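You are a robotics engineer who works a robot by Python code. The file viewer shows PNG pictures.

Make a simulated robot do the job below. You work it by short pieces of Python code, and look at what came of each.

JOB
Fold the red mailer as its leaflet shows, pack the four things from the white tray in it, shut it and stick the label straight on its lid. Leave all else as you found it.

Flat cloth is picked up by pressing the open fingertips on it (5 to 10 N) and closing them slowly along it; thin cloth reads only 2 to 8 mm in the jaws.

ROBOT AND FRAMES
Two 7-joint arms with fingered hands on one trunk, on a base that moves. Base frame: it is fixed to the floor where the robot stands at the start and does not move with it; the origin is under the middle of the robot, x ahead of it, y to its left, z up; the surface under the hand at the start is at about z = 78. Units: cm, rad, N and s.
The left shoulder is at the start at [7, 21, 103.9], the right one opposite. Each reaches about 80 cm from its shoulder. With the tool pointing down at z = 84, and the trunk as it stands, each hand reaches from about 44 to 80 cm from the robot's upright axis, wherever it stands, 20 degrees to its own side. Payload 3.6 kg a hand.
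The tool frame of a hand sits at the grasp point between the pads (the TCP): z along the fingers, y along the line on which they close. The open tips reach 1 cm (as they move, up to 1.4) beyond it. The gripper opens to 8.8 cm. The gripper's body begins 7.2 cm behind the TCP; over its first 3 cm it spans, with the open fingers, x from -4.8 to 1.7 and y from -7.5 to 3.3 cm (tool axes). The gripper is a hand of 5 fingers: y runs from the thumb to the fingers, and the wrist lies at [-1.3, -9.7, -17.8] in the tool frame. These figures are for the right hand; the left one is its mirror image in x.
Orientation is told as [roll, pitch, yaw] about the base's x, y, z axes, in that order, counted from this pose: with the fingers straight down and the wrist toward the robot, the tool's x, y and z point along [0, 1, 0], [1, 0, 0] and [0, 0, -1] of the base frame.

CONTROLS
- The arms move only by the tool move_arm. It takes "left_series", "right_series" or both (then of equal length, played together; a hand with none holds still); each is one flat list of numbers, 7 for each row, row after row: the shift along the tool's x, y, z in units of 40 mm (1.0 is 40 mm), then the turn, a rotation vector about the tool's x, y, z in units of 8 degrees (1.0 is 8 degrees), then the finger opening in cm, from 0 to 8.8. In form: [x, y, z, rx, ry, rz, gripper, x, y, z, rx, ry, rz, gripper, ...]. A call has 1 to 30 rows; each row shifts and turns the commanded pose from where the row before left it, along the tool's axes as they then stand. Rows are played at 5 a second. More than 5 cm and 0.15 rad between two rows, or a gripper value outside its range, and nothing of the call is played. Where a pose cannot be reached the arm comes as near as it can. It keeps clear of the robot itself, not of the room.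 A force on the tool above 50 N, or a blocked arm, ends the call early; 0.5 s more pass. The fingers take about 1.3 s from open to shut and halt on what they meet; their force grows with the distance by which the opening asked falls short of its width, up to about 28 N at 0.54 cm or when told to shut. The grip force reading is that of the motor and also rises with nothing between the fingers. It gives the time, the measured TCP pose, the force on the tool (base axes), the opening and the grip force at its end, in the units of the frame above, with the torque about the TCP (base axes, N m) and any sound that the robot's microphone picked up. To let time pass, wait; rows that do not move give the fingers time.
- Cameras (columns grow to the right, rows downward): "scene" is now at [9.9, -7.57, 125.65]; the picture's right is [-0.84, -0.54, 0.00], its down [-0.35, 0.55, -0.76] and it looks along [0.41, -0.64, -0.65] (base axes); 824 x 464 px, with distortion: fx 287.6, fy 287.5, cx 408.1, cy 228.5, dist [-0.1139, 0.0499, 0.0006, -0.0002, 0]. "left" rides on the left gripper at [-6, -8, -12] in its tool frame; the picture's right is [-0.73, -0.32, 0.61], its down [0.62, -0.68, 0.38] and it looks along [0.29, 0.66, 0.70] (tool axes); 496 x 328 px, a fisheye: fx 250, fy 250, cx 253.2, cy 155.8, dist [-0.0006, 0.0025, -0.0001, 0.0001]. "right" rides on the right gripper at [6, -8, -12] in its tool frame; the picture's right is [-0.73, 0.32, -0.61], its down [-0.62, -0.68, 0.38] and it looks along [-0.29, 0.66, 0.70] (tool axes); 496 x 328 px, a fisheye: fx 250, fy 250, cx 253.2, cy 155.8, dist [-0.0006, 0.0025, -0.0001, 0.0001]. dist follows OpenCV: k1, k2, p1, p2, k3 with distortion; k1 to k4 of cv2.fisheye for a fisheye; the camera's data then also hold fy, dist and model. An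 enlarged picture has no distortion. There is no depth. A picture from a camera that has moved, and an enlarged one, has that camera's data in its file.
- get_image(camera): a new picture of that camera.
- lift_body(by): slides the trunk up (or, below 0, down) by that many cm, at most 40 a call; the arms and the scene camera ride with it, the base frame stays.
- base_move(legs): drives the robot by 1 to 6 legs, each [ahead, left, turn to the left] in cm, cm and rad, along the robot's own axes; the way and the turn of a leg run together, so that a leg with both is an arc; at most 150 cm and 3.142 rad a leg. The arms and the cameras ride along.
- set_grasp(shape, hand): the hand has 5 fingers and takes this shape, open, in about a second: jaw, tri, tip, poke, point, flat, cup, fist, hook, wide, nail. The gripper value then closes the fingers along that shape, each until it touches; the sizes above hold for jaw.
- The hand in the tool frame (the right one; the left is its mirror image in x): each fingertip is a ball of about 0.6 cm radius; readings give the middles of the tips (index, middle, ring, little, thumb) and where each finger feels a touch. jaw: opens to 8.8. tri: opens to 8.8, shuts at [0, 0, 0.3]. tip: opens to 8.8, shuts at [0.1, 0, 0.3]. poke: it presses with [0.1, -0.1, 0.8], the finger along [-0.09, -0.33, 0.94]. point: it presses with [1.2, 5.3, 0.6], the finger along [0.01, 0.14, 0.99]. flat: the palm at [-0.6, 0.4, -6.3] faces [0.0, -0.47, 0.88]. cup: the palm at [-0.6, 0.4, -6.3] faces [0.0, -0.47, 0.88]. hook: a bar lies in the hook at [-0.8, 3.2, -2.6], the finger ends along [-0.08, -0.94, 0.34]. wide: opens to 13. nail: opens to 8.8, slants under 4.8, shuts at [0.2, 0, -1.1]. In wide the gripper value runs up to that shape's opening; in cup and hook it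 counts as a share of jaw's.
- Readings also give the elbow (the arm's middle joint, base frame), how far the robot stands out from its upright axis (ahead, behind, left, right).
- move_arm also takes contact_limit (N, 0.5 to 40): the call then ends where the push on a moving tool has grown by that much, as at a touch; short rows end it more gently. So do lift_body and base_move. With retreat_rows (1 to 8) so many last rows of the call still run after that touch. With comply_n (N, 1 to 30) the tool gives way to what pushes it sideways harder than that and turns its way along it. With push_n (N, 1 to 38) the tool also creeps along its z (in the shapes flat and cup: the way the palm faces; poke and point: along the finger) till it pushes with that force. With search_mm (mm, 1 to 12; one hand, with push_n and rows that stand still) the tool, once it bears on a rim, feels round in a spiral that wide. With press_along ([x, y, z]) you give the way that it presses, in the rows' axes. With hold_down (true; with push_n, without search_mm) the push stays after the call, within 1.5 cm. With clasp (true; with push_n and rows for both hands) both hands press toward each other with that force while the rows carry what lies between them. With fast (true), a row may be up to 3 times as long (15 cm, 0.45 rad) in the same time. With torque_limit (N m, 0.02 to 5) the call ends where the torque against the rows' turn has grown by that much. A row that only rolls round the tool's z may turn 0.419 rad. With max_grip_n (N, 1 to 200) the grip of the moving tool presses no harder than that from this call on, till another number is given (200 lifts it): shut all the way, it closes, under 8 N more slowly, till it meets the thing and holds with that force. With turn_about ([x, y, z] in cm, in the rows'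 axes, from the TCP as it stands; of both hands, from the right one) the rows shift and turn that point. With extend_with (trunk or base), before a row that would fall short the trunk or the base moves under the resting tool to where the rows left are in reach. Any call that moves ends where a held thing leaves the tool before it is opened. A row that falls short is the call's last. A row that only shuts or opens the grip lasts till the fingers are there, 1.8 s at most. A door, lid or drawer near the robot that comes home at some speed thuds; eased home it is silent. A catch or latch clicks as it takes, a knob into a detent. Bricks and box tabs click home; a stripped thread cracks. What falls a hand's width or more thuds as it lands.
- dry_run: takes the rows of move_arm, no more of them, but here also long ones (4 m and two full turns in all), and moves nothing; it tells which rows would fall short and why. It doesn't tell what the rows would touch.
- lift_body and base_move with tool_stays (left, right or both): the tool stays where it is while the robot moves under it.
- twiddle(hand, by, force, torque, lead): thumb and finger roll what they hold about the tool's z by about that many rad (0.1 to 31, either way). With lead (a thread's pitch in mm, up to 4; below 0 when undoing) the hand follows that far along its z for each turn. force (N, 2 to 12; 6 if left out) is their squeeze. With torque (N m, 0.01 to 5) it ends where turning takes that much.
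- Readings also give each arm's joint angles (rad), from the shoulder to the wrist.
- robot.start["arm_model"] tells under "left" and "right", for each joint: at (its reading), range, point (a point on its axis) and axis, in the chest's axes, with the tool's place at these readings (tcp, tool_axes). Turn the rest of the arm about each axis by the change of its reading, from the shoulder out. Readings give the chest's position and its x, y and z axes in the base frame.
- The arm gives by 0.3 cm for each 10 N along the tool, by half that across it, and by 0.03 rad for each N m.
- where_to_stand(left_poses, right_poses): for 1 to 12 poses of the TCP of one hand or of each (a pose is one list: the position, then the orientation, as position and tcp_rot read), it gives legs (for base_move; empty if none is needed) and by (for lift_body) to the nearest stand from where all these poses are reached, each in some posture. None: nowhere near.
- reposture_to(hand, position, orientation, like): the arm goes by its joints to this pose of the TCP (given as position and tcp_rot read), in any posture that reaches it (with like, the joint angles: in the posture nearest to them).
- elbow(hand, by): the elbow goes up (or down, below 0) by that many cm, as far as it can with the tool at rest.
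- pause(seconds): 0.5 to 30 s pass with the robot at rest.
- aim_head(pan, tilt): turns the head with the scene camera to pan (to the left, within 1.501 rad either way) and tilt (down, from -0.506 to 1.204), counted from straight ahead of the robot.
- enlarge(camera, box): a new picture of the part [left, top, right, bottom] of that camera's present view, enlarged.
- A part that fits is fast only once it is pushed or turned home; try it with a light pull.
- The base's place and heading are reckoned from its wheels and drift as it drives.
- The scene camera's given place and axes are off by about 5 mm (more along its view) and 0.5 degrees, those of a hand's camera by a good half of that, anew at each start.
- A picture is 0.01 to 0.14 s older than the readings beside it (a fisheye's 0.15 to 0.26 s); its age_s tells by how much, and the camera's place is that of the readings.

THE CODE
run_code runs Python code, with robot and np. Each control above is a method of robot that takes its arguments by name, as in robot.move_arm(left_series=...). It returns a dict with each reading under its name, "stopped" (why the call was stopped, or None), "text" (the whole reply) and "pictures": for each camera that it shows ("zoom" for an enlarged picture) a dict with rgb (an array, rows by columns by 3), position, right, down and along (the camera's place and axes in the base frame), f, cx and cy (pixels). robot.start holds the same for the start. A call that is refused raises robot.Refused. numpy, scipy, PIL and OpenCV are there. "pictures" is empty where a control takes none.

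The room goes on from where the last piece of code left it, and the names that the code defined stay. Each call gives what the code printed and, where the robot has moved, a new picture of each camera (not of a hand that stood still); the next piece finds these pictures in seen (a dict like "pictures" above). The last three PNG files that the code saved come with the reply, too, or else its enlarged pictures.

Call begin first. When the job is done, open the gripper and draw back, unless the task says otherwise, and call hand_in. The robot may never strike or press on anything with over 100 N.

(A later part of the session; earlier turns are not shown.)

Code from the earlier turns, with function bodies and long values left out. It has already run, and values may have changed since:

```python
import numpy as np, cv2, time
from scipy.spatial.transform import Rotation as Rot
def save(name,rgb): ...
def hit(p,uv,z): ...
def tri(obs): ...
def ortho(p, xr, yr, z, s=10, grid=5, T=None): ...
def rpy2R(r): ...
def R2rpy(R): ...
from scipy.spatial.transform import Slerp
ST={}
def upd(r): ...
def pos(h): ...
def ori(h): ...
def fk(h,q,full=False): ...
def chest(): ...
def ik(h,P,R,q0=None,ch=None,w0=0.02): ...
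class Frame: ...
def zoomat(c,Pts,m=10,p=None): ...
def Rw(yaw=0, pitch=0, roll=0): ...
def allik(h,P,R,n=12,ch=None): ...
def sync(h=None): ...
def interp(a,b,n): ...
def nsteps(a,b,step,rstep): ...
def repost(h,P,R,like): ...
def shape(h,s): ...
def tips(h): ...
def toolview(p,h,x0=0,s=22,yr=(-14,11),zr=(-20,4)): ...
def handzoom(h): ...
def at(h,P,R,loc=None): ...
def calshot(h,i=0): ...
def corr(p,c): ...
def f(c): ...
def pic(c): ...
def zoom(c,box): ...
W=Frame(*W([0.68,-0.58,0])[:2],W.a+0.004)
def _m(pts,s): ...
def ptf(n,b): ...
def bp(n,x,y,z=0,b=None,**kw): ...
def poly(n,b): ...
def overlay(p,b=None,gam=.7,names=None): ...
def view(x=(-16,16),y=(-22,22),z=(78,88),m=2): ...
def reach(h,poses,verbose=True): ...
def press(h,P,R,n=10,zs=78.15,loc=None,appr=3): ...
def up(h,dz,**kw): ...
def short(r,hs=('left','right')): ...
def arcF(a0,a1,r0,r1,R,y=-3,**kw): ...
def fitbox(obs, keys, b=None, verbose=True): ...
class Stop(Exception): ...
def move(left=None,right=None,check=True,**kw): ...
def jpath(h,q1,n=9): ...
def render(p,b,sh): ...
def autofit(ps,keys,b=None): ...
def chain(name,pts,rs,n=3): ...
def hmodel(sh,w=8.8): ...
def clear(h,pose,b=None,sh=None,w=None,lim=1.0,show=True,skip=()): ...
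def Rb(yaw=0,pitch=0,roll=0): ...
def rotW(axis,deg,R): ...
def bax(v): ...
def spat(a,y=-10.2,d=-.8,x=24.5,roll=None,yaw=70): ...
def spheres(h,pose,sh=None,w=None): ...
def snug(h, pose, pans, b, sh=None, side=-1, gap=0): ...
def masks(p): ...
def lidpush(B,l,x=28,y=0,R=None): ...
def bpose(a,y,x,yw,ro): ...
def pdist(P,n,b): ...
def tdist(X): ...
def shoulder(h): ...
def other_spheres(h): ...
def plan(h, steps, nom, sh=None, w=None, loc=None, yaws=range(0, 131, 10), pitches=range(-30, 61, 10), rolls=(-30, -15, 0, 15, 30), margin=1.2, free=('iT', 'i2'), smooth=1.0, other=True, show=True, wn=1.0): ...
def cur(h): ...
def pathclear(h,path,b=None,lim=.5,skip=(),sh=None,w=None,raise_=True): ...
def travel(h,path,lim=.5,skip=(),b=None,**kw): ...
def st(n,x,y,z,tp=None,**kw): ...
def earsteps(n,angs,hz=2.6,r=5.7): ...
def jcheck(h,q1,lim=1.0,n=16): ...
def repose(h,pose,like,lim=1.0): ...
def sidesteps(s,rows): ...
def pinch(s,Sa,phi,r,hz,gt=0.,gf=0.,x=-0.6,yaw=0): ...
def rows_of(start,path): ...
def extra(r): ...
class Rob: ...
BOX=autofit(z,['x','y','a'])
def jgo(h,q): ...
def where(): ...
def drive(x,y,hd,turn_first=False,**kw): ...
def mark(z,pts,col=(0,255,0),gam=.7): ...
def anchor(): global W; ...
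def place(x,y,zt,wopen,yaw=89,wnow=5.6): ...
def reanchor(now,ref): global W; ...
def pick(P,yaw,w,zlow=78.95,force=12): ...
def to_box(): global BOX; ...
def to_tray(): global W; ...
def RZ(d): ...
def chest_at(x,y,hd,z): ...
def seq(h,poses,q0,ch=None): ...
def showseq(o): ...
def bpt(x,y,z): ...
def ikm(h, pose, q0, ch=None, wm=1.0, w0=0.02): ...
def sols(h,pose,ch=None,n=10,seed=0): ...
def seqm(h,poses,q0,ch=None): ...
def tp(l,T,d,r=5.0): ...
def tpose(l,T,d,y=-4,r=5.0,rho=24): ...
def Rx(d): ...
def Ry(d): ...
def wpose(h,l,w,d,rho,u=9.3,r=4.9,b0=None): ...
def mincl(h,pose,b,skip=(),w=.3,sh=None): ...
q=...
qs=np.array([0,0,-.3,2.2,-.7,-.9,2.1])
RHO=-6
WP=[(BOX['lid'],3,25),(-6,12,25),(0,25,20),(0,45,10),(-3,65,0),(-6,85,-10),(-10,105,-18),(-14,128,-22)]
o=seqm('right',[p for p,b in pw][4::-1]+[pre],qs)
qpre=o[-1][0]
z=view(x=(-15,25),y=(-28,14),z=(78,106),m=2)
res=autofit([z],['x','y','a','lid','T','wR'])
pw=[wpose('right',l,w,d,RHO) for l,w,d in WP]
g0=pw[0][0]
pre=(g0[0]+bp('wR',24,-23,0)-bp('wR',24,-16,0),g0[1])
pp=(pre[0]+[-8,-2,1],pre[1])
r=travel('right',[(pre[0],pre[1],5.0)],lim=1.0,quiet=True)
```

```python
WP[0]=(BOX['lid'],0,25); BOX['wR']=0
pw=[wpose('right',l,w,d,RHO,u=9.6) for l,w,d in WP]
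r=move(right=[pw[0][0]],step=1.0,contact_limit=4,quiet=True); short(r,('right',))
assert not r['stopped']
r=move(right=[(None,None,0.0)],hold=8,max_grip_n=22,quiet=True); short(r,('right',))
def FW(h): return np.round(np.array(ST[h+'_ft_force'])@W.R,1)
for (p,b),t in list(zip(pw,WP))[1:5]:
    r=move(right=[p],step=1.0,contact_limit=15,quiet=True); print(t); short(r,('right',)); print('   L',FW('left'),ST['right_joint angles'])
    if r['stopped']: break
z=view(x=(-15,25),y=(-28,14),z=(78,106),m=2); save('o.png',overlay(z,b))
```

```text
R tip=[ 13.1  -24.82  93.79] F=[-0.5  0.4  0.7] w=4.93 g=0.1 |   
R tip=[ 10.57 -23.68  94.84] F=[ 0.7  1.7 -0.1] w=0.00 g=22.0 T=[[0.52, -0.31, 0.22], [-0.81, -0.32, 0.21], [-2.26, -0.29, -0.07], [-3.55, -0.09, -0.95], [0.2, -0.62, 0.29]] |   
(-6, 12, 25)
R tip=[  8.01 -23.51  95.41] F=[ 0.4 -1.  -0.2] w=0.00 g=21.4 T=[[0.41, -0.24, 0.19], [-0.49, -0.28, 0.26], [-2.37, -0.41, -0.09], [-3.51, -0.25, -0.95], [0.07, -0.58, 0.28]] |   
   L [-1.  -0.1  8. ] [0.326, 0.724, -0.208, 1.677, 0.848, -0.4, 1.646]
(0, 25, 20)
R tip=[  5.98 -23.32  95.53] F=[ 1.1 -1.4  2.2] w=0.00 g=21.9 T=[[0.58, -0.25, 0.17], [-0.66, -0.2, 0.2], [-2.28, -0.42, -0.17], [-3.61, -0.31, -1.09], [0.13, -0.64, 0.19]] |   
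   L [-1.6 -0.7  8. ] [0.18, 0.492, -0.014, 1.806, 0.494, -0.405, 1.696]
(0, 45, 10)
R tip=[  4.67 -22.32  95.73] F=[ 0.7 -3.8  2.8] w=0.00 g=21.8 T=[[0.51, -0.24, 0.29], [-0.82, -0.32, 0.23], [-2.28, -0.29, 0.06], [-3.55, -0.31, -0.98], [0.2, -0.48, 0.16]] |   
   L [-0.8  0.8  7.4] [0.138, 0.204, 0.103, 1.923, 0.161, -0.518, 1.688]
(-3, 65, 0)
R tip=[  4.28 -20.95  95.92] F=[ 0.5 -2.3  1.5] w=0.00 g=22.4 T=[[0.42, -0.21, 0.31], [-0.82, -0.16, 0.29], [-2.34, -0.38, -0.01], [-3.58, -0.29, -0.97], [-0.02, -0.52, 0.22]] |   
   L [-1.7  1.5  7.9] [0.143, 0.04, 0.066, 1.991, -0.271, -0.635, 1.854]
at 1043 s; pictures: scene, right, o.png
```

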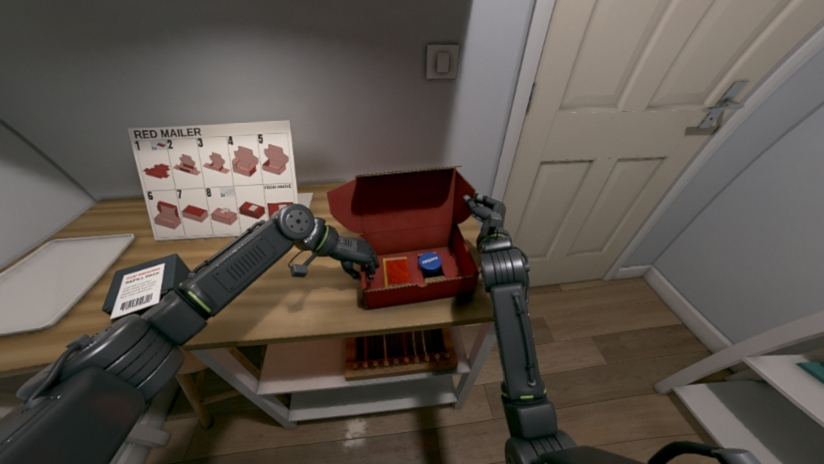

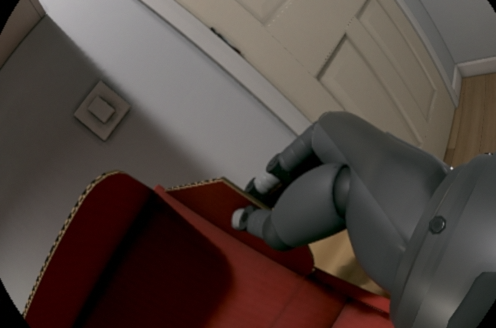

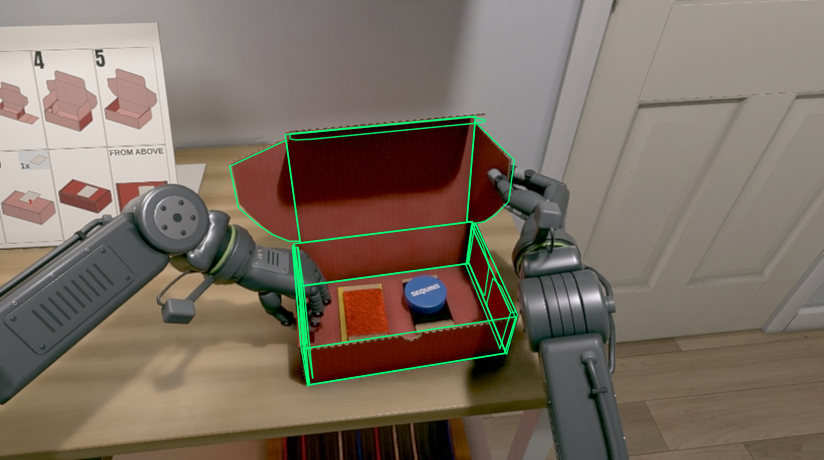

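```python
for t in [(-6,85,-10),(-10,105,-16),(-14,121,-20)]:
    p,b=wpose('right',*t,RHO,u=9.6)
    r=move(right=[p],step=1.0,contact_limit=15,quiet=True); print(t); short(r,('right',)); print('   L',FW('left'),ST['right_joint angles'])
    if r['stopped']: break
z=view(x=(-15,25),y=(-28,14),z=(78,106),m=2); save('o.png',overlay(z,b))
pr=pic('right'); save('r.png',overlay(pr,b))
for t in [(-14,105,-12),(-14,95,-8),(-14,85,-3)]:
    p,b=wpose('right',*t,RHO,u=9.6)
    r=move(right=[p],step=1.0,quiet=True); print(t,FW('right'),np.round(np.array(ST['right_ft_torque'])@W.R,2))
    if FW('right')[1]>-.5: break
r=move(right=[(None,None,4.5)],hold=4,quiet=True); short(r,('right',))
d=bp('wR',24,-17,0,b)-bp('wR',24,-12,0,b); d/=np.linalg.norm(d)
up('right',d*6,quiet=True)
z=view(x=(-15,25),y=(-28,14),z=(78,106),m=2); save('o2.png',overlay(z,b))
```

```text
(-6, 85, -10)
R tip=[  4.45 -19.34  96.49] F=[ 1.6 -3.7  0.8] w=0.00 g=22.3 T=[[0.67, -0.24, 0.38], [-0.74, -0.14, 0.31], [-2.23, -0.19, -0.01], [-3.47, -0.43, -1.01], [0.05, -0.56, 0.2]] |   
   L [-0.5  2.2  8. ] [0.176, -0.091, -0.007, 1.986, -0.661, -0.756, 1.997]
(-10, 105, -16)
R tip=[  5.16 -17.76  96.5 ] F=[ 1.  -3.9  0.8] w=0.00 g=22.1 T=[[0.62, -0.09, 0.37], [-0.73, -0.11, 0.3], [-2.2, -0.14, 0.09], None, [0.1, -0.45, 0.18]] |   
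   L [0.2 3.4 8.5] [0.281, -0.117, -0.176, 1.862, -1.073, -1.04, 2.236]
(-14, 121, -20)
R tip=[  6.5  -16.48  96.51] F=[ 0.5 -3.   0.4] w=0.00 g=21.8 T=[[0.53, -0.09, 0.42], [-0.74, -0.26, 0.31], [-2.16, -0.16, 0.03], None, [0.09, -0.51, 0.18]] |   
   L [-0.4  2.3  7.3] [0.433, -0.108, -0.302, 1.66, -1.236, -1.314, 2.339]
(-14, 105, -12) [ 0.3  0.  -1.4] [-0.17  0.01  0.09]
R tip=[  5.77 -20.7   96.68] F=[ 0.1  1.5 -0.2] w=4.52 g=0.1 |
at 1053 s; pictures: scene, right, o.png, r.png, o2.png
```

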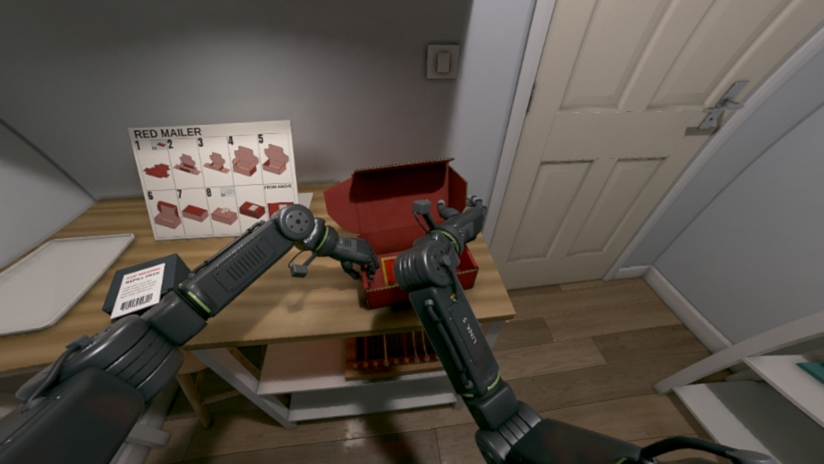

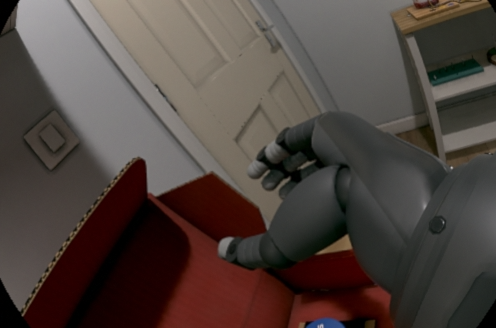

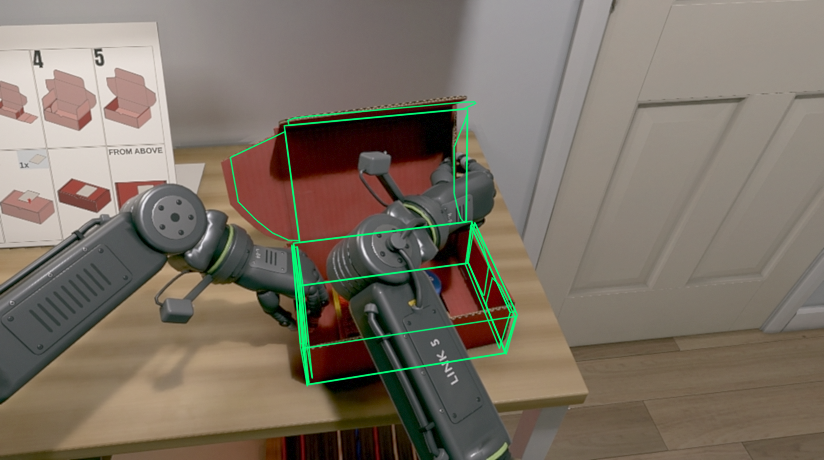

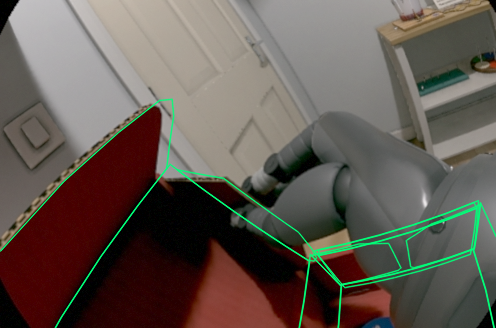

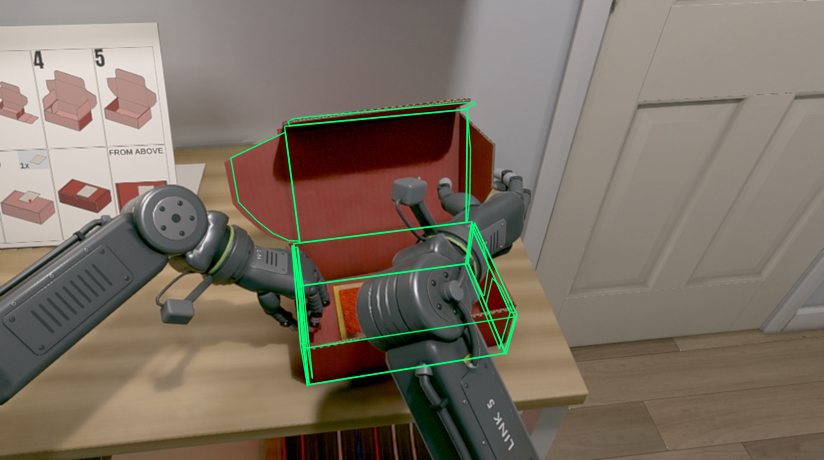

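```python
p,b=wpose('right',-14,75,0,RHO,u=9.6,r=13)
r=move(right=[p],quiet=True)
z=view(x=(-12,20),y=(-26,14),z=(78,104),m=2)
BOX['wR']=78
res=autofit([z],['x','y','a','lid','wR','wL']); save('o.png',overlay(z,res)); save('z.png',z['rgb'])
pr=pic('right'); save('r.png',overlay(pr,res))
```

```text
fit {'x': -0.47, 'y': -7.57, 'a': 2.36, 'lid': -10.71, 'wR': 76.87, 'wL': 4.32} 4984
at 1054 s; pictures: scene, right, o.png, z.png, r.png
```

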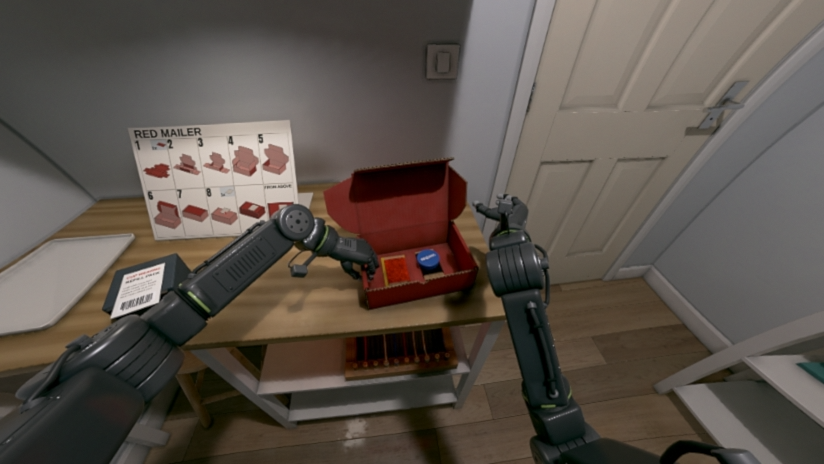

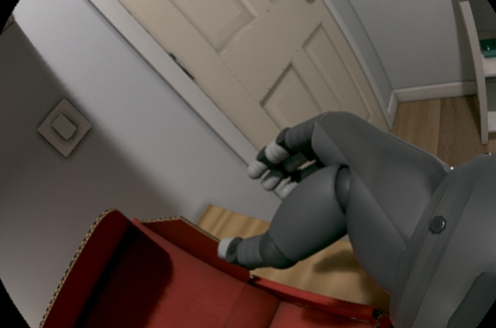

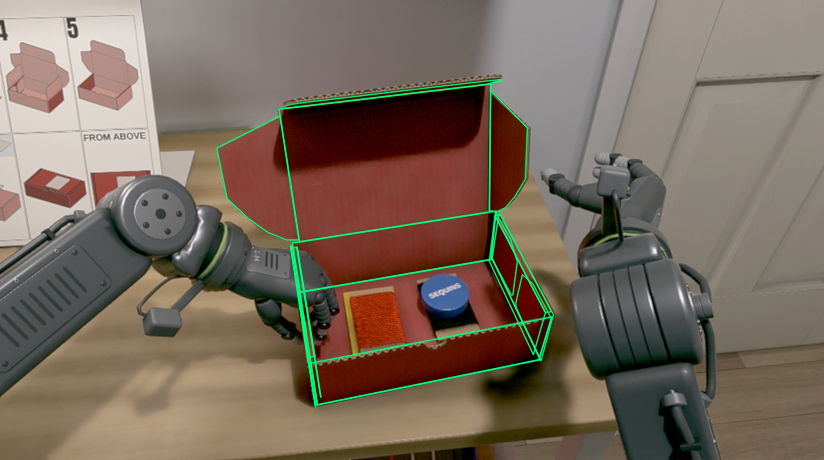

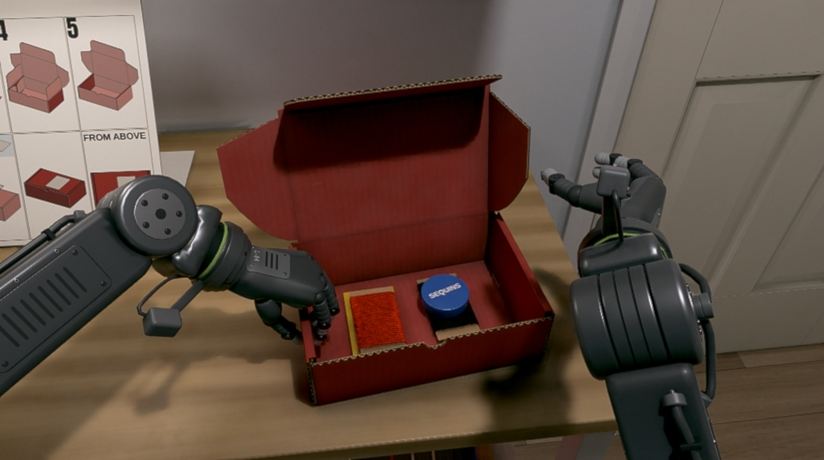

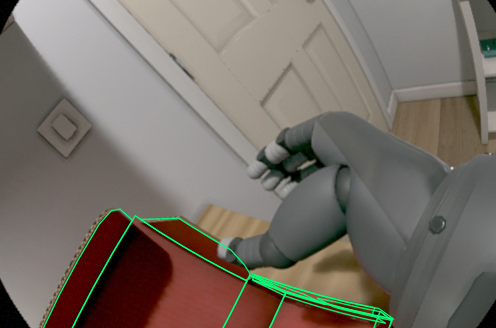

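```python
res2=autofit([z],['x','y','a','lid','wR','T','rx'],res)
BOX.update(res); BOX['T']=res2['T']
l0=BOX['lid']
p,b=wpose('right',l0,77,0,RHO,u=9.6,r=5.0)
r=move(right=[wpose('right',l0,77,0,RHO,u=9.6,r=9)[0],p],step=1.0,contact_limit=4,quiet=True); short(r,('right',))
assert not r['stopped']
r=move(right=[(None,None,0.0)],hold=8,max_grip_n=22,quiet=True); short(r,('right',))
for t in [(l0,95,-10),(l0,112,-17),(l0,126,-22)]:
    p,b=wpose('right',*t,RHO,u=9.6,r=5.0)
    r=move(right=[p],step=1.0,contact_limit=15,quiet=True); print(t); short(r,('right',)); print('   L',FW('left'),ST['right_joint angles'])
    if r['stopped']: break
z=view(x=(-15,25),y=(-28,14),z=(78,106),m=2); save('o.png',overlay(z,b))
pr=pic('right'); save('r.png',overlay(pr,b))
```

```text
fit {'x': -0.46, 'y': -7.58, 'a': 2.39, 'lid': -10.58, 'wR': 76.88, 'T': 71.19, 'rx': -0.02} 4979
R tip=[  7.12 -22.09  96.38] F=[-0.2 -0.8  0.8] w=4.52 g=0.0 |   
R tip=[  6.5  -19.67  96.29] F=[0.2 0.1 0.5] w=0.00 g=22.4 T=[[0.44, -0.02, 0.3], [-0.76, -0.05, 0.29], [-2.39, -0.03, 0.11], [-3.62, -0.06, -0.97], [0.0, -0.31, 0.21]] |   
(-10.71, 95, -10)
R tip=[  6.37 -18.37  96.4 ] F=[ 1.2 -2.6  0.2] w=0.00 g=22.0 T=[[0.36, 0.1, 0.27], [-0.76, 0.12, 0.31], [-2.36, -0.01, 0.06], [-3.61, -0.14, -1.08], [-0.02, -0.27, 0.18]] |   
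   L [-0.2  2.6  7.3] [0.347, 0.176, -0.33, 1.887, -0.78, -1.162, 2.327]
(-10.71, 112, -17)
R tip=[  6.75 -17.11  96.56] F=[ 1.3 -3.   1.7] w=0.00 g=22.4 T=[[0.59, -0.01, 0.39], [-1.07, 0.08, 0.44], [-2.35, -0.01, 0.09], [-3.55, -0.27, -0.98], [0.16, -0.2, 0.22]] |   
   L [-0.5  2.9  8.3] [0.41, 0.08, -0.396, 1.763, -1.018, -1.29, 2.396]
(-10.71, 126, -22)
R tip=[  7.16 -16.09  96.22] F=[ 1.  -3.4  1. ] w=0.00 g=21.9 T=[[0.57, 0.18, 0.33], [-1.04, 0.15, 0.24], [-2.24, 0.03, 0.14], [-3.54, -0.23, -1.04], [0.19, -0.21, 0.16]] |   
   L [-1.   3.6  8.2] [0.471, -0.024, -0.414, 1.602, -1.215, -1.379, 2.463]
at 1065 s; pictures: scene, right, o.png, r.png
```

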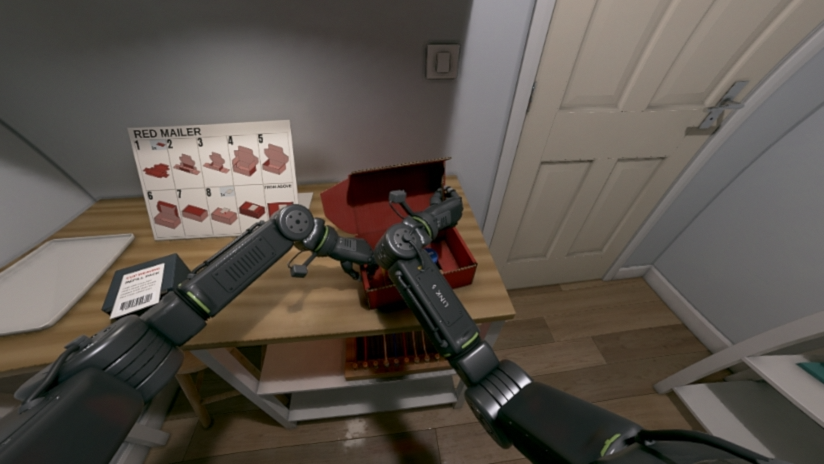

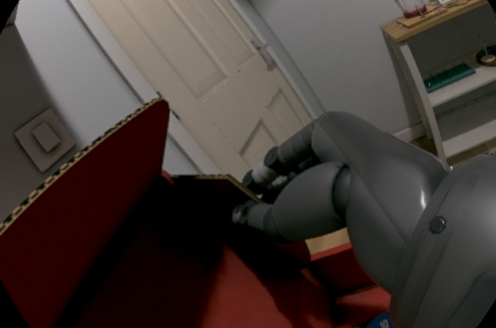

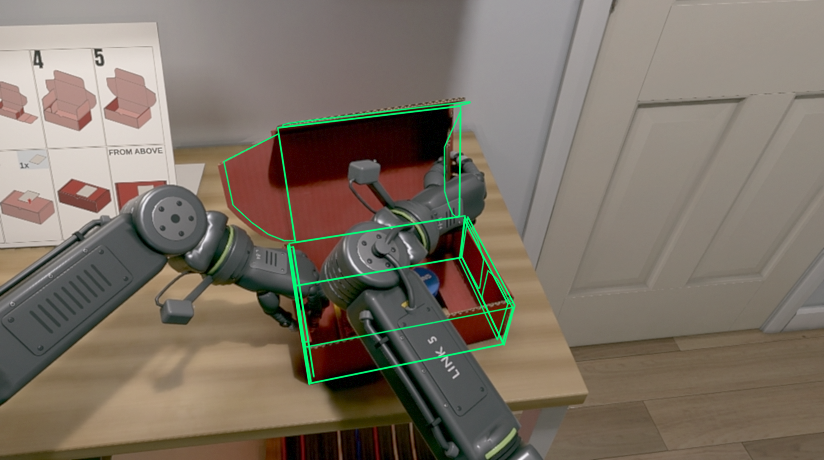

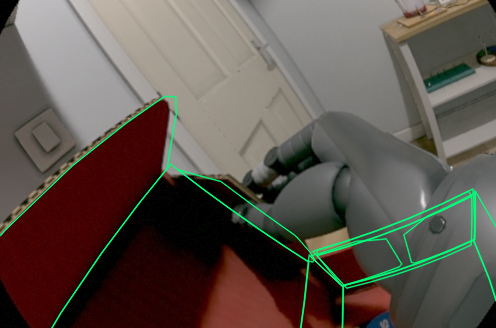

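```python
n_=ptf('wR',b)[0][:,2]
r=move(right=[(p[0]+n_*0.85,p[1])],step=.5,contact_limit=10,quiet=True); short(r,('right',)); print('   L',FW('left'),ST['right_joint angles'])
upd(robot.pause(seconds=4)); print(FW('right'))
pr=pic('right'); save('r.png',overlay(pr,b))
p,b=wpose('right',l0,108,-12,RHO,u=9.6,r=5.0)
r=move(right=[p],step=1.0,quiet=True); print(FW('right'))
r=move(right=[(None,None,5.5)],hold=4,quiet=True); short(r,('right',))
r=move(right=[wpose('right',l0,100,-8,RHO,u=9.6,r=10)[0],wpose('right',-14,75,0,RHO,u=9.6,r=14)[0]],quiet=True)
z=view(x=(-12,20),y=(-26,14),z=(78,104),m=2)
BOX['wR']=86
res=autofit([z],['x','y','a','lid','wR','wL']); save('o.png',overlay(z,res))
```

```text
R tip=[  7.7  -15.47  96.27] F=[ 1.8 -5.6  2.6] w=0.00 g=22.2 T=[[0.67, 0.15, 0.4], [-1.04, 0.18, 0.44], [-2.34, 0.04, 0.16], None, [0.11, -0.21, 0.13]] |   
   L [0.6 4.9 8.2] [0.494, -0.019, -0.44, 1.571, -1.208, -1.401, 2.485]
[ 1.5 -4.8  2.3]
[-1.  -0.8 -1.7]
R tip=[  6.35 -20.05  96.62] F=[0.4 0.3 1. ] w=5.31 g=0.1 |   
fit {'x': -0.09, 'y': -7.6, 'a': 4.82, 'lid': -9.72, 'wR': 94.64, 'wL': 0.09} 5120
at 1075 s; pictures: scene, right, r.png, o.png
```

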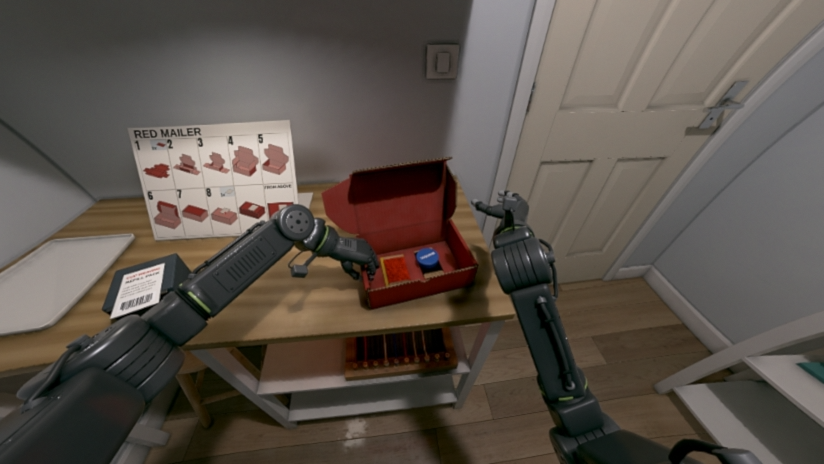

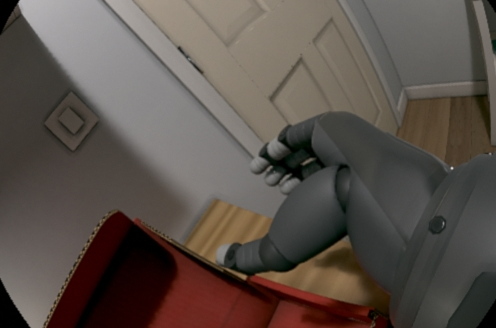

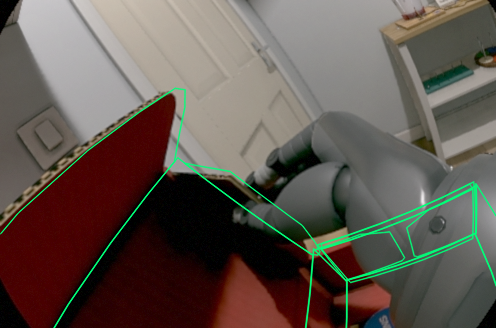

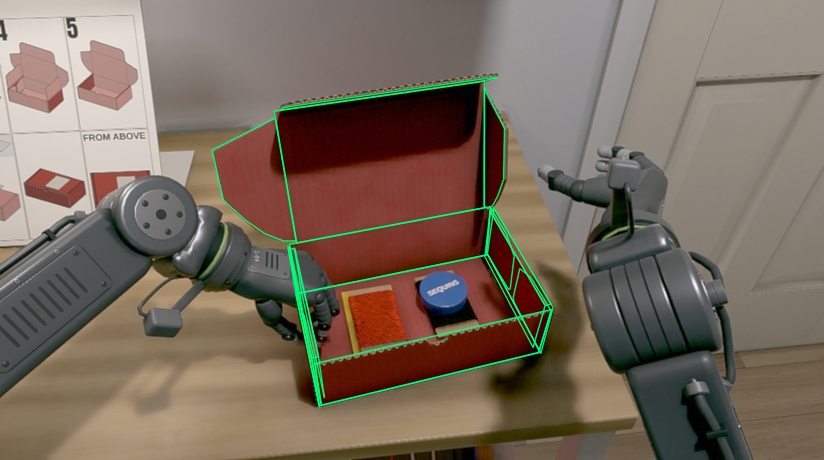

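```python
BOX.update(res)
r=move(left=[(None,None,4.5)],hold=4,quiet=True)
r=up('left',9,quiet=True)
r=travel('left',[(bpt(-9,22,17),Rb(-80,25,0))],lim=1.0,quiet=True)
r=travel('right',[(bpt(-10,-22,21),Rb(50,55,-20))],lim=1.0,quiet=True); print(ST['left_joint angles'],ST['right_joint angles'])
upd(robot.aim_head(pan=-1.2,tilt=0.8))
p=pic('scene'); save('s.png',p['rgb']); ps_=p
print(ST['stands out'],where())
```

```text
OFF left 0.82 0.004
[0.873, 0.977, -0.881, 2.032, 1.792, -0.831, -0.586] [-0.414, 1.035, 0.459, 1.93, -0.586, 0.581, 1.559]
[51.7, 26.7, 52.8, 55.7] [-57.09232027   4.39797785   0.64555982]
at 1088 s; pictures: scene, right, left, s.png
```

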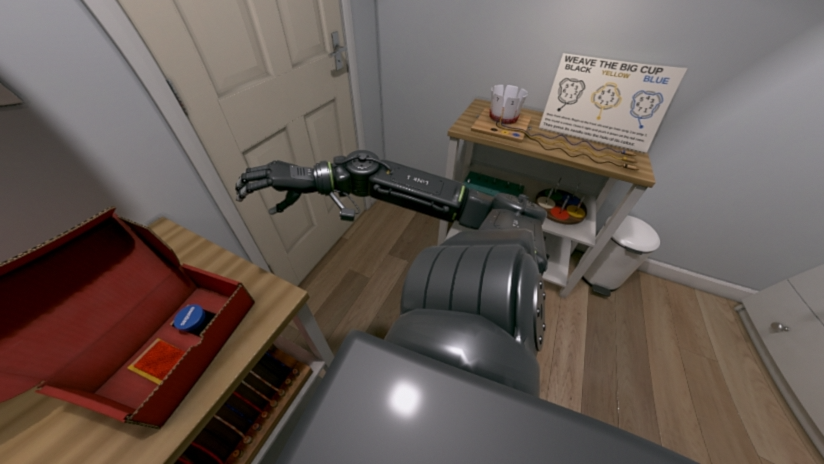

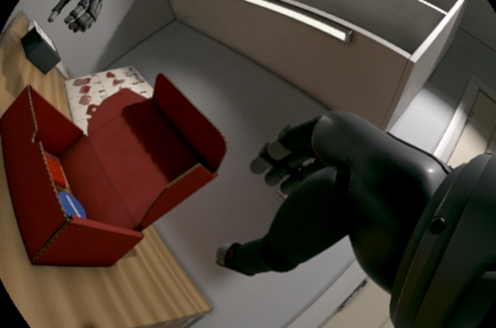

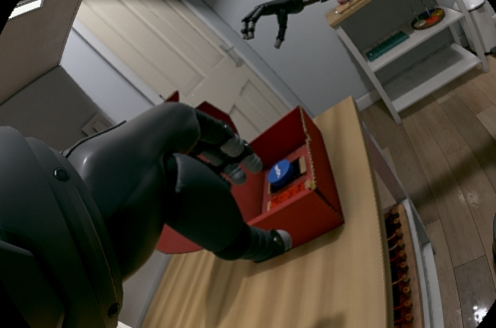

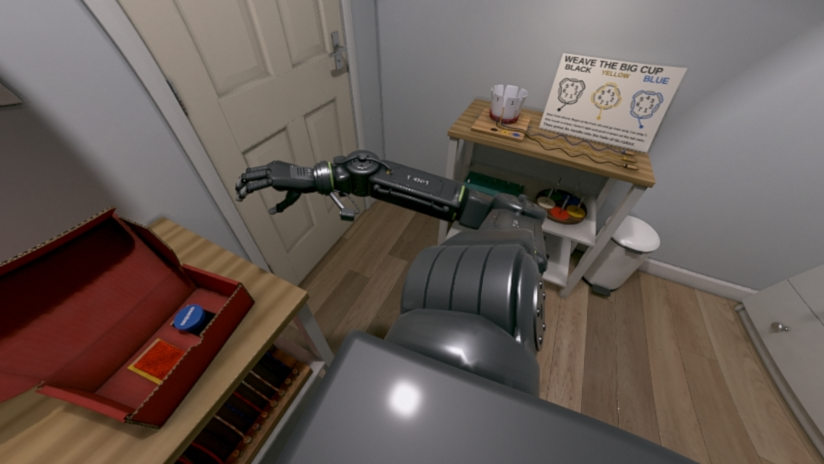

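```python
sync()
for uv,zz in [((565,296),0),((440,241),0),((654,183),75),((448,133),75),((600,295),0)]:
    print(uv,W.inv(hit(ps_,uv,zz)).round())
print(W.inv(np.array(ST['right_elbow'])),W.inv(np.array(ST['left_elbow'])),cur('left')[0],cur('right')[0])
```

```text
(565, 296) [[ -99. -109.    0.]]
(440, 241) [[ -24. -122.    0.]]
(654, 183) [[-102. -111.   75.]]
(448, 133) [[ -23. -115.   75.]]
(600, 295) [[-118. -117.    0.]]
[-53.03861332 -43.81190454  97.53      ] [-34.68654666  49.74861411 101.12      ] [-11.15018489  13.25973258  94.86      ] [ -8.37844124 -30.41104525  98.8       ]
at 1088 s; pictures: none, as the robot has not moved
```

```python
upd(robot.aim_head(pan=0.15,tilt=0.75))
drive(-55,-23.5,3.8,tool_stays='both')
print(ST['left_joint angles'],ST['right_joint angles'],cur('left')[0],cur('right')[0])
z=view(x=(-12,20),y=(-26,14),z=(78,104),m=2)
res=autofit([z],['x','y','a','lid','wR','wL','B']); save('o.png',overlay(z,res))
```

```text
at [-55.2 -22.6   3.3] 
[0.642, 1.3, -0.583, 1.532, 2.398, -1.335, -1.363] [0.454, 1.131, -0.841, 2.468, -0.449, -0.527, 1.269] [-11.1684825   13.47897035  94.84      ] [ -8.63341219 -30.24166458  98.82      ]
fit {'x': -0.28, 'y': -7.35, 'a': 5.11, 'lid': -8.35, 'wR': 97.99, 'wL': 0.1, 'B': 84.37} 6306
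at 1097 s; pictures: scene, o.png
```

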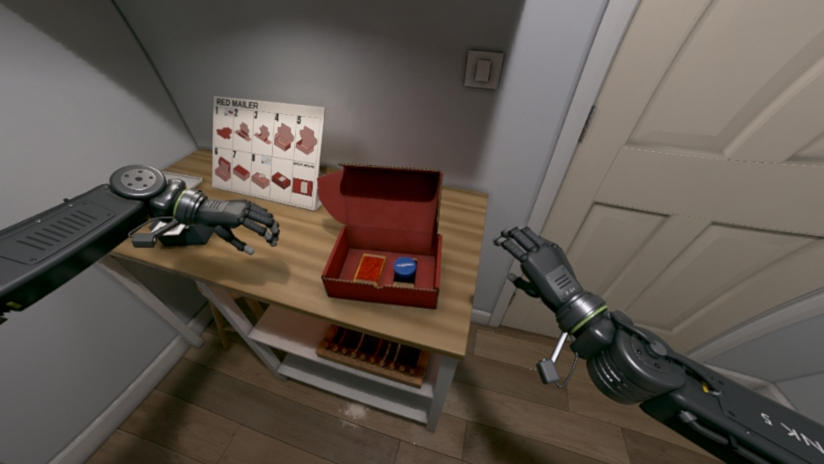

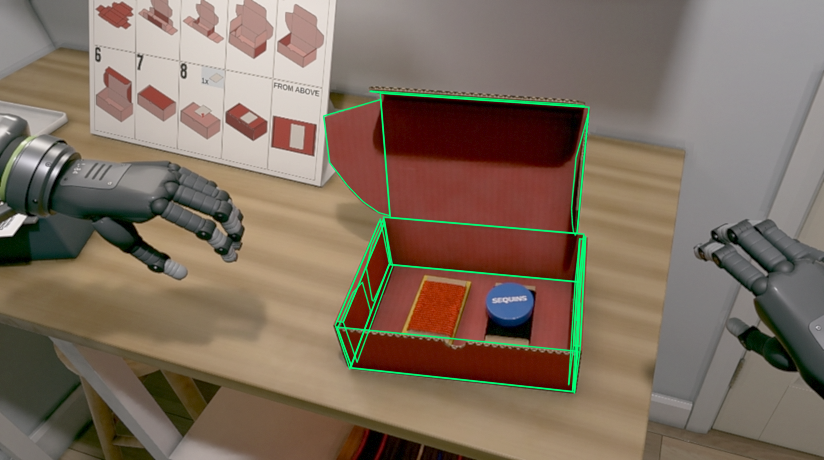

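```python
BOX.update(res); BOX['wR']=96
HR=(bpt(-3.5,-11.75,4.5),Rb(90,8,0))
print(mincl('right',HR,dict(BOX,lid=2),skip=('SR','MR','IR','eFR','eBR'),w=4.5))
preR=(HR[0]+[0,0,8]+bax([-1,0,0]),HR[1])
o=seqm('right',[HR,preR],[1.04,.36,-1.12,1.26,1.66,-1.14,-1.0]); showseq(o)
print(jcheck('right',o[-1][0],lim=3)[0]); jpath('right',o[-1][0],6)
WP=[(BOX['lid'],0,25),(-3,12,25),(0,25,20),(0,45,10),(-3,65,0),(-6,85,-10),(-8,105,-16),(-9,126,-22)]
pw=[wpose('left',l,w,d,RHO,u=9.6,r=5.0) for l,w,d in WP]
g0=pw[0][0]; pre=(g0[0]+bp('wL',24,23,0)-bp('wL',24,16,0),g0[1])
P_=[p for p,b in pw]
oL=seqm('left',P_[4::-1]+[pre],qs)[::-1]+seqm('left',P_[5:],qs); showseq(oL); print(pre[0])
```

```text
(1.9, 'wR', 'palm')
    [ 1.14  0.47 -1.33  1.37  1.8  -0.99 -0.94] e=0.00 m=0.43(6)
    [ 1.36  0.54 -1.43  1.52  1.92 -0.98 -0.8 ] e=0.00 m=0.43(6)
{'eFR': (0.5, 'iT'), 'SR': (0.0, 'iT'), 'MR': (0.0, 'iT'), 'IR': (0.4, 'iT'), 'eBR': (2.3, 'rT'), 'wR': (2.9, 'l1')}
[ -9. -30.  99.] [-24. -43. 101.] [-37. -69.  99.]
[ -4. -30.  93.] [-19. -42. 100.] [-33. -67.  98.]
[ -2. -29.  88.] [-14. -39. 100.] [-29. -64.  99.]
[ -2. -26.  86.] [ -9. -37. 101.] [-25. -61. 100.]
[ -3. -23.  86.] [ -5. -34. 103.] [-22. -58. 103.]
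[ -4. -19.  90.] [ -1. -31. 107.] [-19. -55. 107.]
    [ 0.48  0.69 -0.05  1.27  1.68 -0.72  0.75] e=0.00 m=0.69(6)
    [ 0.46  0.67 -0.18  1.44  1.49 -0.57  1.01] e=0.00 m=0.85(6)
    [ 0.4   0.89 -0.46  1.68  0.37 -0.22  2.29] e=0.00 m=0.71(7)
    [ 0.22  0.68 -0.2   1.81  0.11 -0.37  2.26] e=0.00 m=0.71(4)
    [ 0.14  0.43 -0.09  1.93 -0.16 -0.54  2.22] e=0.00 m=0.58(4)
    [ 0.15  0.23 -0.09  1.99 -0.41 -0.74  2.18] e=0.00 m=0.52(4)
    [ 0.2   0.05 -0.13  1.98 -0.7  -0.88  2.17] e=0.00 m=0.45(2)
    [ 0.29 -0.07 -0.23  1.85 -1.08 -1.08  2.31] e=0.00 m=0.33(6)
    [ 0.4  -0.23 -0.23  1.58 -1.46 -1.24  2.46] e=0.00 m=0.17(2)
[ 8.31760398 16.56079452 94.68242186]
at 1097 s; pictures: none, as the robot has not moved
```

```python
hi=(preR[0]+[-3,-6,9],HR[1])
repose('right',hi,o[-1][0],lim=2.5)
r=travel('right',[(preR[0],HR[1],4.5)],lim=1.0,quiet=True)
r=move(right=[HR],step=1.0,contact_limit=4,quiet=True); short(r,('right',)); assert not r['stopped']
r=move(right=[(None,None,0.0)],hold=8,max_grip_n=18,quiet=True)
r=move(right=[(None,None)],hold=6,push_n=9,hold_down=True,quiet=True); short(r,('right',))
pp=(pre[0]+[-9,2,2],pre[1])
q,e=ikm('left',pp,oL[0][0]); print(q.round(2),jcheck('left',q,lim=3)[0]); jpath('left',q,6)
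```

```text
[ 1.49  0.75 -1.35  1.73  2.02 -1.11 -0.7 ] 0.0 {}
Traceback (most recent call last):
  File "code145", line 2, in <module>
    repose('right',hi,o[-1][0],lim=2.5)
    ~~~~~~^^^^^^^^^^^^^^^^^^^^^^^^^^^^^
  File "code52", line 10, in repose
    return repost(h,pose[0],pose[1],q)
Refused: it found no way there; nothing moved
at 1097 s; pictures: scene
```

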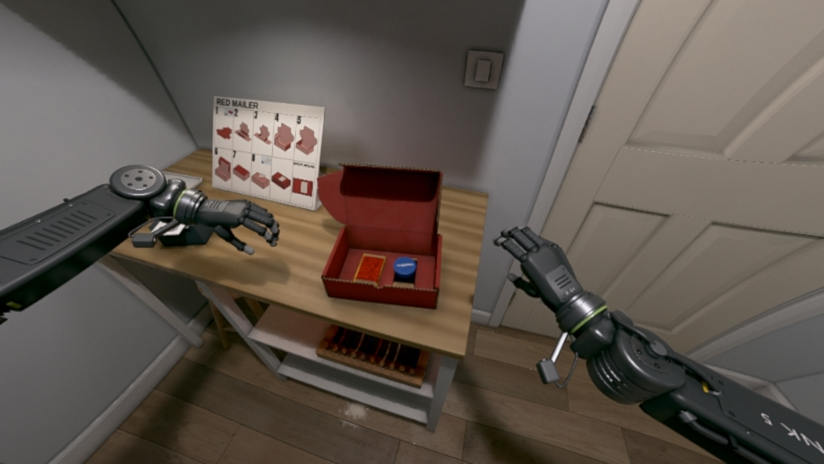

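```python
path=[(bpt(-7,-20,21),Rb(40,15,0)),(bpt(-6,-17,19),Rb(90,12,0))]
full=[]
a=cur('right')
for p in path:
    for t in (.25,.5,.75,1): full.append((a[0]+(p[0]-a[0])*t,Slerp([0,1],Rot.from_matrix([a[1],p[1]]))(t).as_matrix()))
    a=p
showseq(seq('right',full,ST['right_joint angles']))
r=travel('right',path,lim=1.5,quiet=True); print(ST['right_joint angles'])
r=travel('right',[(preR[0],HR[1],4.5)],lim=1.0,quiet=True)
r=move(right=[HR],step=1.0,contact_limit=4,quiet=True); short(r,('right',)); assert not r['stopped']
r=move(right=[(None,None,0.0)],hold=8,max_grip_n=18,quiet=True)
r=move(right=[(None,None)],hold=6,push_n=9,hold_down=True,quiet=True); short(r,('right',))
pp=(pre[0]+[-9,2,2],pre[1])
q,e=ikm('left',pp,oL[0][0]); print(q.round(2),jcheck('left',q,lim=3)[0]); jpath('left',q,6)
```

```text
[ 0.75  1.15 -1.01  2.45  0.03 -0.6   1.04] e=0.00 m=0.06(4)
    [ 0.99  1.1  -1.1   2.4   0.46 -0.71  0.83] e=0.00 m=0.11(4)
    [ 1.15  1.03 -1.14  2.31  0.8  -0.85  0.67] e=0.00 m=0.21(4)
    [ 1.26  0.93 -1.16  2.18  1.06 -1.    0.56] e=0.00 m=0.34(4)
    [ 1.25  0.91 -1.15  2.07  1.31 -0.92  0.2 ] e=0.00 m=0.44(4)
    [ 1.23  0.85 -1.11  1.94  1.56 -0.95 -0.17] e=0.00 m=0.46(6)
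    [ 1.21  0.76 -1.08  1.8   1.74 -1.07 -0.49] e=0.00 m=0.35(6)
    [ 1.21  0.66 -1.06  1.64  1.87 -1.22 -0.76] e=0.00 m=0.20(6)
[1.272, 0.696, -1.155, 1.658, 1.927, -1.152, -0.77]
R tip=[ -3.59 -16.65  82.29] F=[-0.1  0.4 -0.5] w=4.44 g=0.0 |   
R tip=[ -3.17 -18.77  82.08] F=[-0.4 -1.3  9.8] w=0.45 g=17.7 T=[[0.16, 0.18, 0.21], [-1.03, 0.07, 0.32], [-2.28, 0.15, -0.09], None, [-0.14, -0.84, 0.14]] |   
[ 0.11  0.8   0.22  1.61  1.72 -0.75  0.88] {}
[-11.  14.  95.] [-14.  30. 107.] [-43.  28. 106.]
[-9. 12. 95.] [-14.  28. 106.] [-43.  27. 103.]
[-6. 11. 95.] [-14.  27. 104.] [-42.  26. 100.]
[-4. 11. 96.] [-14.  27. 103.] [-43.  25.  97.]
[-2. 14. 96.] [-16.  28. 101.] [-44.  23.  94.]
[-1. 19. 97.] [-18.  29.  98.] [-46.  22.  92.]
at 1111 s; pictures: scene, right
```

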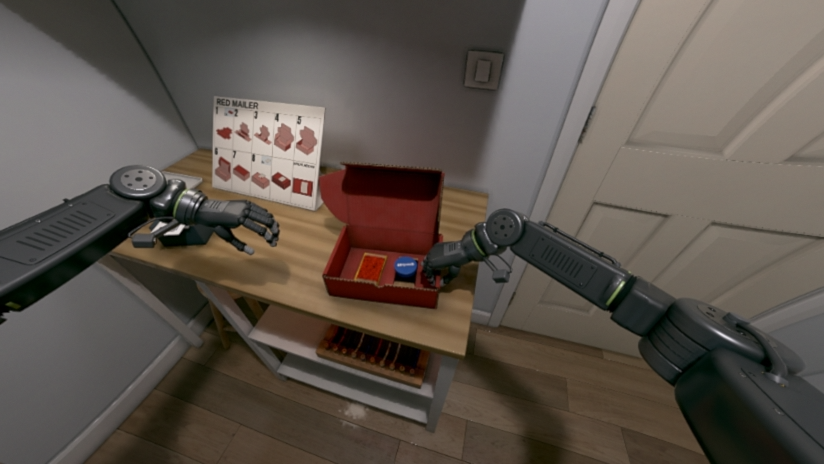

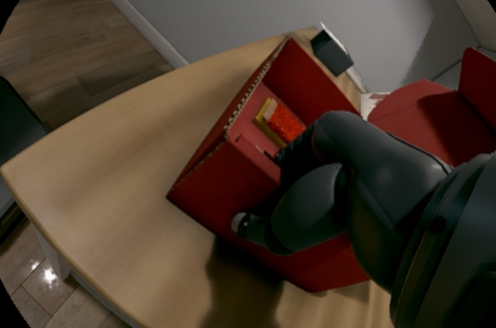

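```python
z=view(x=(-12,20),y=(-26,14),z=(78,104),m=2)
res=autofit([z],['x','y','a','lid']); BOX.update(res); BOX['wL']=1; save('o.png',overlay(z))
WP[0]=(BOX['lid'],1,25)
pw=[wpose('left',l,w,d,RHO,u=9.6,r=5.0) for l,w,d in WP]
print([mincl('left',p,b,skip=('wL',)) for p,b in pw])
g0=pw[0][0]; pre=(g0[0]+bp('wL',24,22,0)-bp('wL',24,16,0),g0[1]); pp=(pre[0]+[-9,2,2],pre[1])
repose('left',pp,q,lim=2.5)
r=move(left=[pre]+[p for p,b in pw],dry=True)
r=travel('left',[(pre[0],pre[1],5.0)],lim=1.0,quiet=True)
r=move(left=[g0],step=1.0,contact_limit=4,quiet=True); short(r,('left',))
```

```text
fit {'x': -0.03, 'y': -7.42, 'a': 4.19, 'lid': -9.41} 6297
[(3.7, 'lid', 'tT'), (3.7, 'lid', 'tT'), (3.8, 'lid', 'tT'), (3.9, 'lid', 'tT'), (3.9, 'lid', 'mT'), (3.8, 'lid', 'mT'), (3.7, 'lid', 'mT'), (2.9, 'lid', 'tT')]
[ 0.14  0.81  0.17  1.63  1.67 -0.72  0.95] 0.0 {}
L tip=[ 2.66 18.76 96.33] F=[-0.9 -0.3 -0.4] w=4.54 g=0.1 |   
[0.096, 0.984, 0.037, 1.634, 1.894, -0.548, 0.871]
every row is in reach
left fingertips at the last pose, as now bent (base frame): [[47.9, -57.2, 96.4], [47.6, -57.1, 94.9], [47.1, -57.2, 93.7], [45.9, -57.2, 92.6], [49.0, -62.8, 95.3]]
L tip=[12.39 10.64 94.3 ] F=[ 0.  -0.3  0.2] w=4.96 g=0.0 |
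at 1118 s; pictures: scene, left, o.png
```

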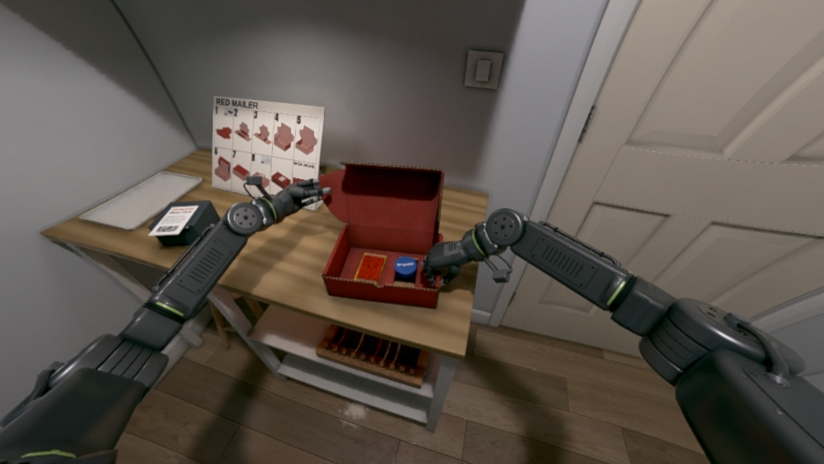

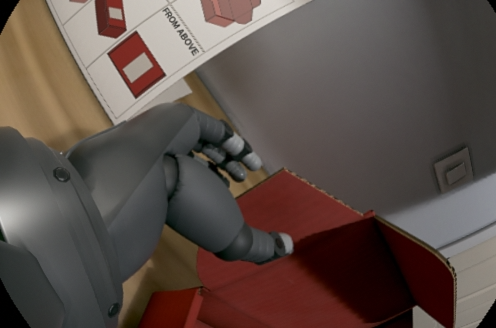

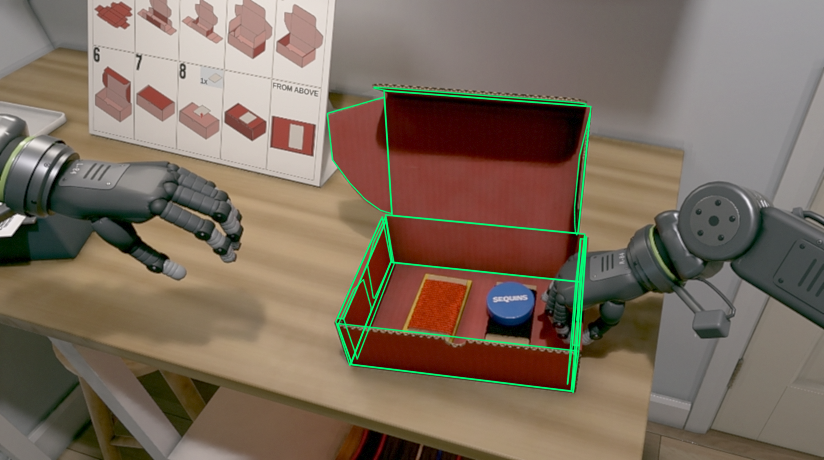

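```python
r=move(left=[(None,None,0.0)],hold=8,max_grip_n=22,quiet=True); short(r,('left',))
for (p,b),t in list(zip(pw,WP))[1:]:
    r=move(left=[p],step=1.0,contact_limit=15,quiet=True); print(t,FW('left'),'R',FW('right'),ST['left_joint angles'],r['stopped'])
    if r['stopped']: break
short(r,('left',))
z=view(x=(-12,20),y=(-26,14),z=(78,104),m=2); save('o.png',overlay(z,b))
pl=pic('left'); save('l.png',overlay(pl,b))
```

```text
L tip=[10.29  9.08 94.97] F=[-0.8 -0.7  0.3] w=0.01 g=21.7 T=[[-0.52, 0.01, 0.25], [0.78, -0.15, 0.08], [2.33, -0.25, -0.07], [3.64, -0.04, -1.08], [-0.01, -0.48, 0.29]] |   
(-3, 12, 25) [ 0.9 -0.2 -0.2] R [ 1.5 -2.   8. ] [0.328, 0.703, -0.208, 1.66, 0.883, -0.358, 1.581] None
(0, 25, 20) [0.5 0.2 4.2] R [ 2.5 -1.6  8.6] [0.209, 0.466, -0.01, 1.785, 0.527, -0.433, 1.646] None
(0, 45, 10) [0.2 2.8 2.8] R [ 2.8 -1.7  7.9] [0.155, 0.202, 0.093, 1.911, 0.145, -0.531, 1.7] None
(-3, 65, 0) [-0.3  2.6  2.3] R [-0.7 -1.1  7.9] [0.164, 0.045, 0.058, 1.986, -0.269, -0.674, 1.861] None
(-6, 85, -10) [-0.3  3.7  2.9] R [-0.5 -2.9  9.5] [0.197, -0.08, -0.019, 1.976, -0.656, -0.787, 2.002] None
(-8, 105, -16) [-0.   2.6  1.6] R [-0.5 -2.2  8.7] [0.284, -0.093, -0.201, 1.85, -1.077, -1.045, 2.279] None
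(-9, 126, -22) [-1.2  2.5  6.8] R [ 0.6 -2.8  9. ] [0.457, -0.066, -0.393, 1.593, -1.285, -1.401, 2.482] None
L tip=[ 6.49  1.44 96.27] F=[-1.2  2.5  6.8] w=0.01 g=21.9 T=[[-0.5, -0.05, 0.36], [0.98, -0.08, 0.39], [2.33, -0.08, 0.11], None, [0.03, -0.38, 0.24]] |
at 1131 s; pictures: scene, left, o.png, l.png
```

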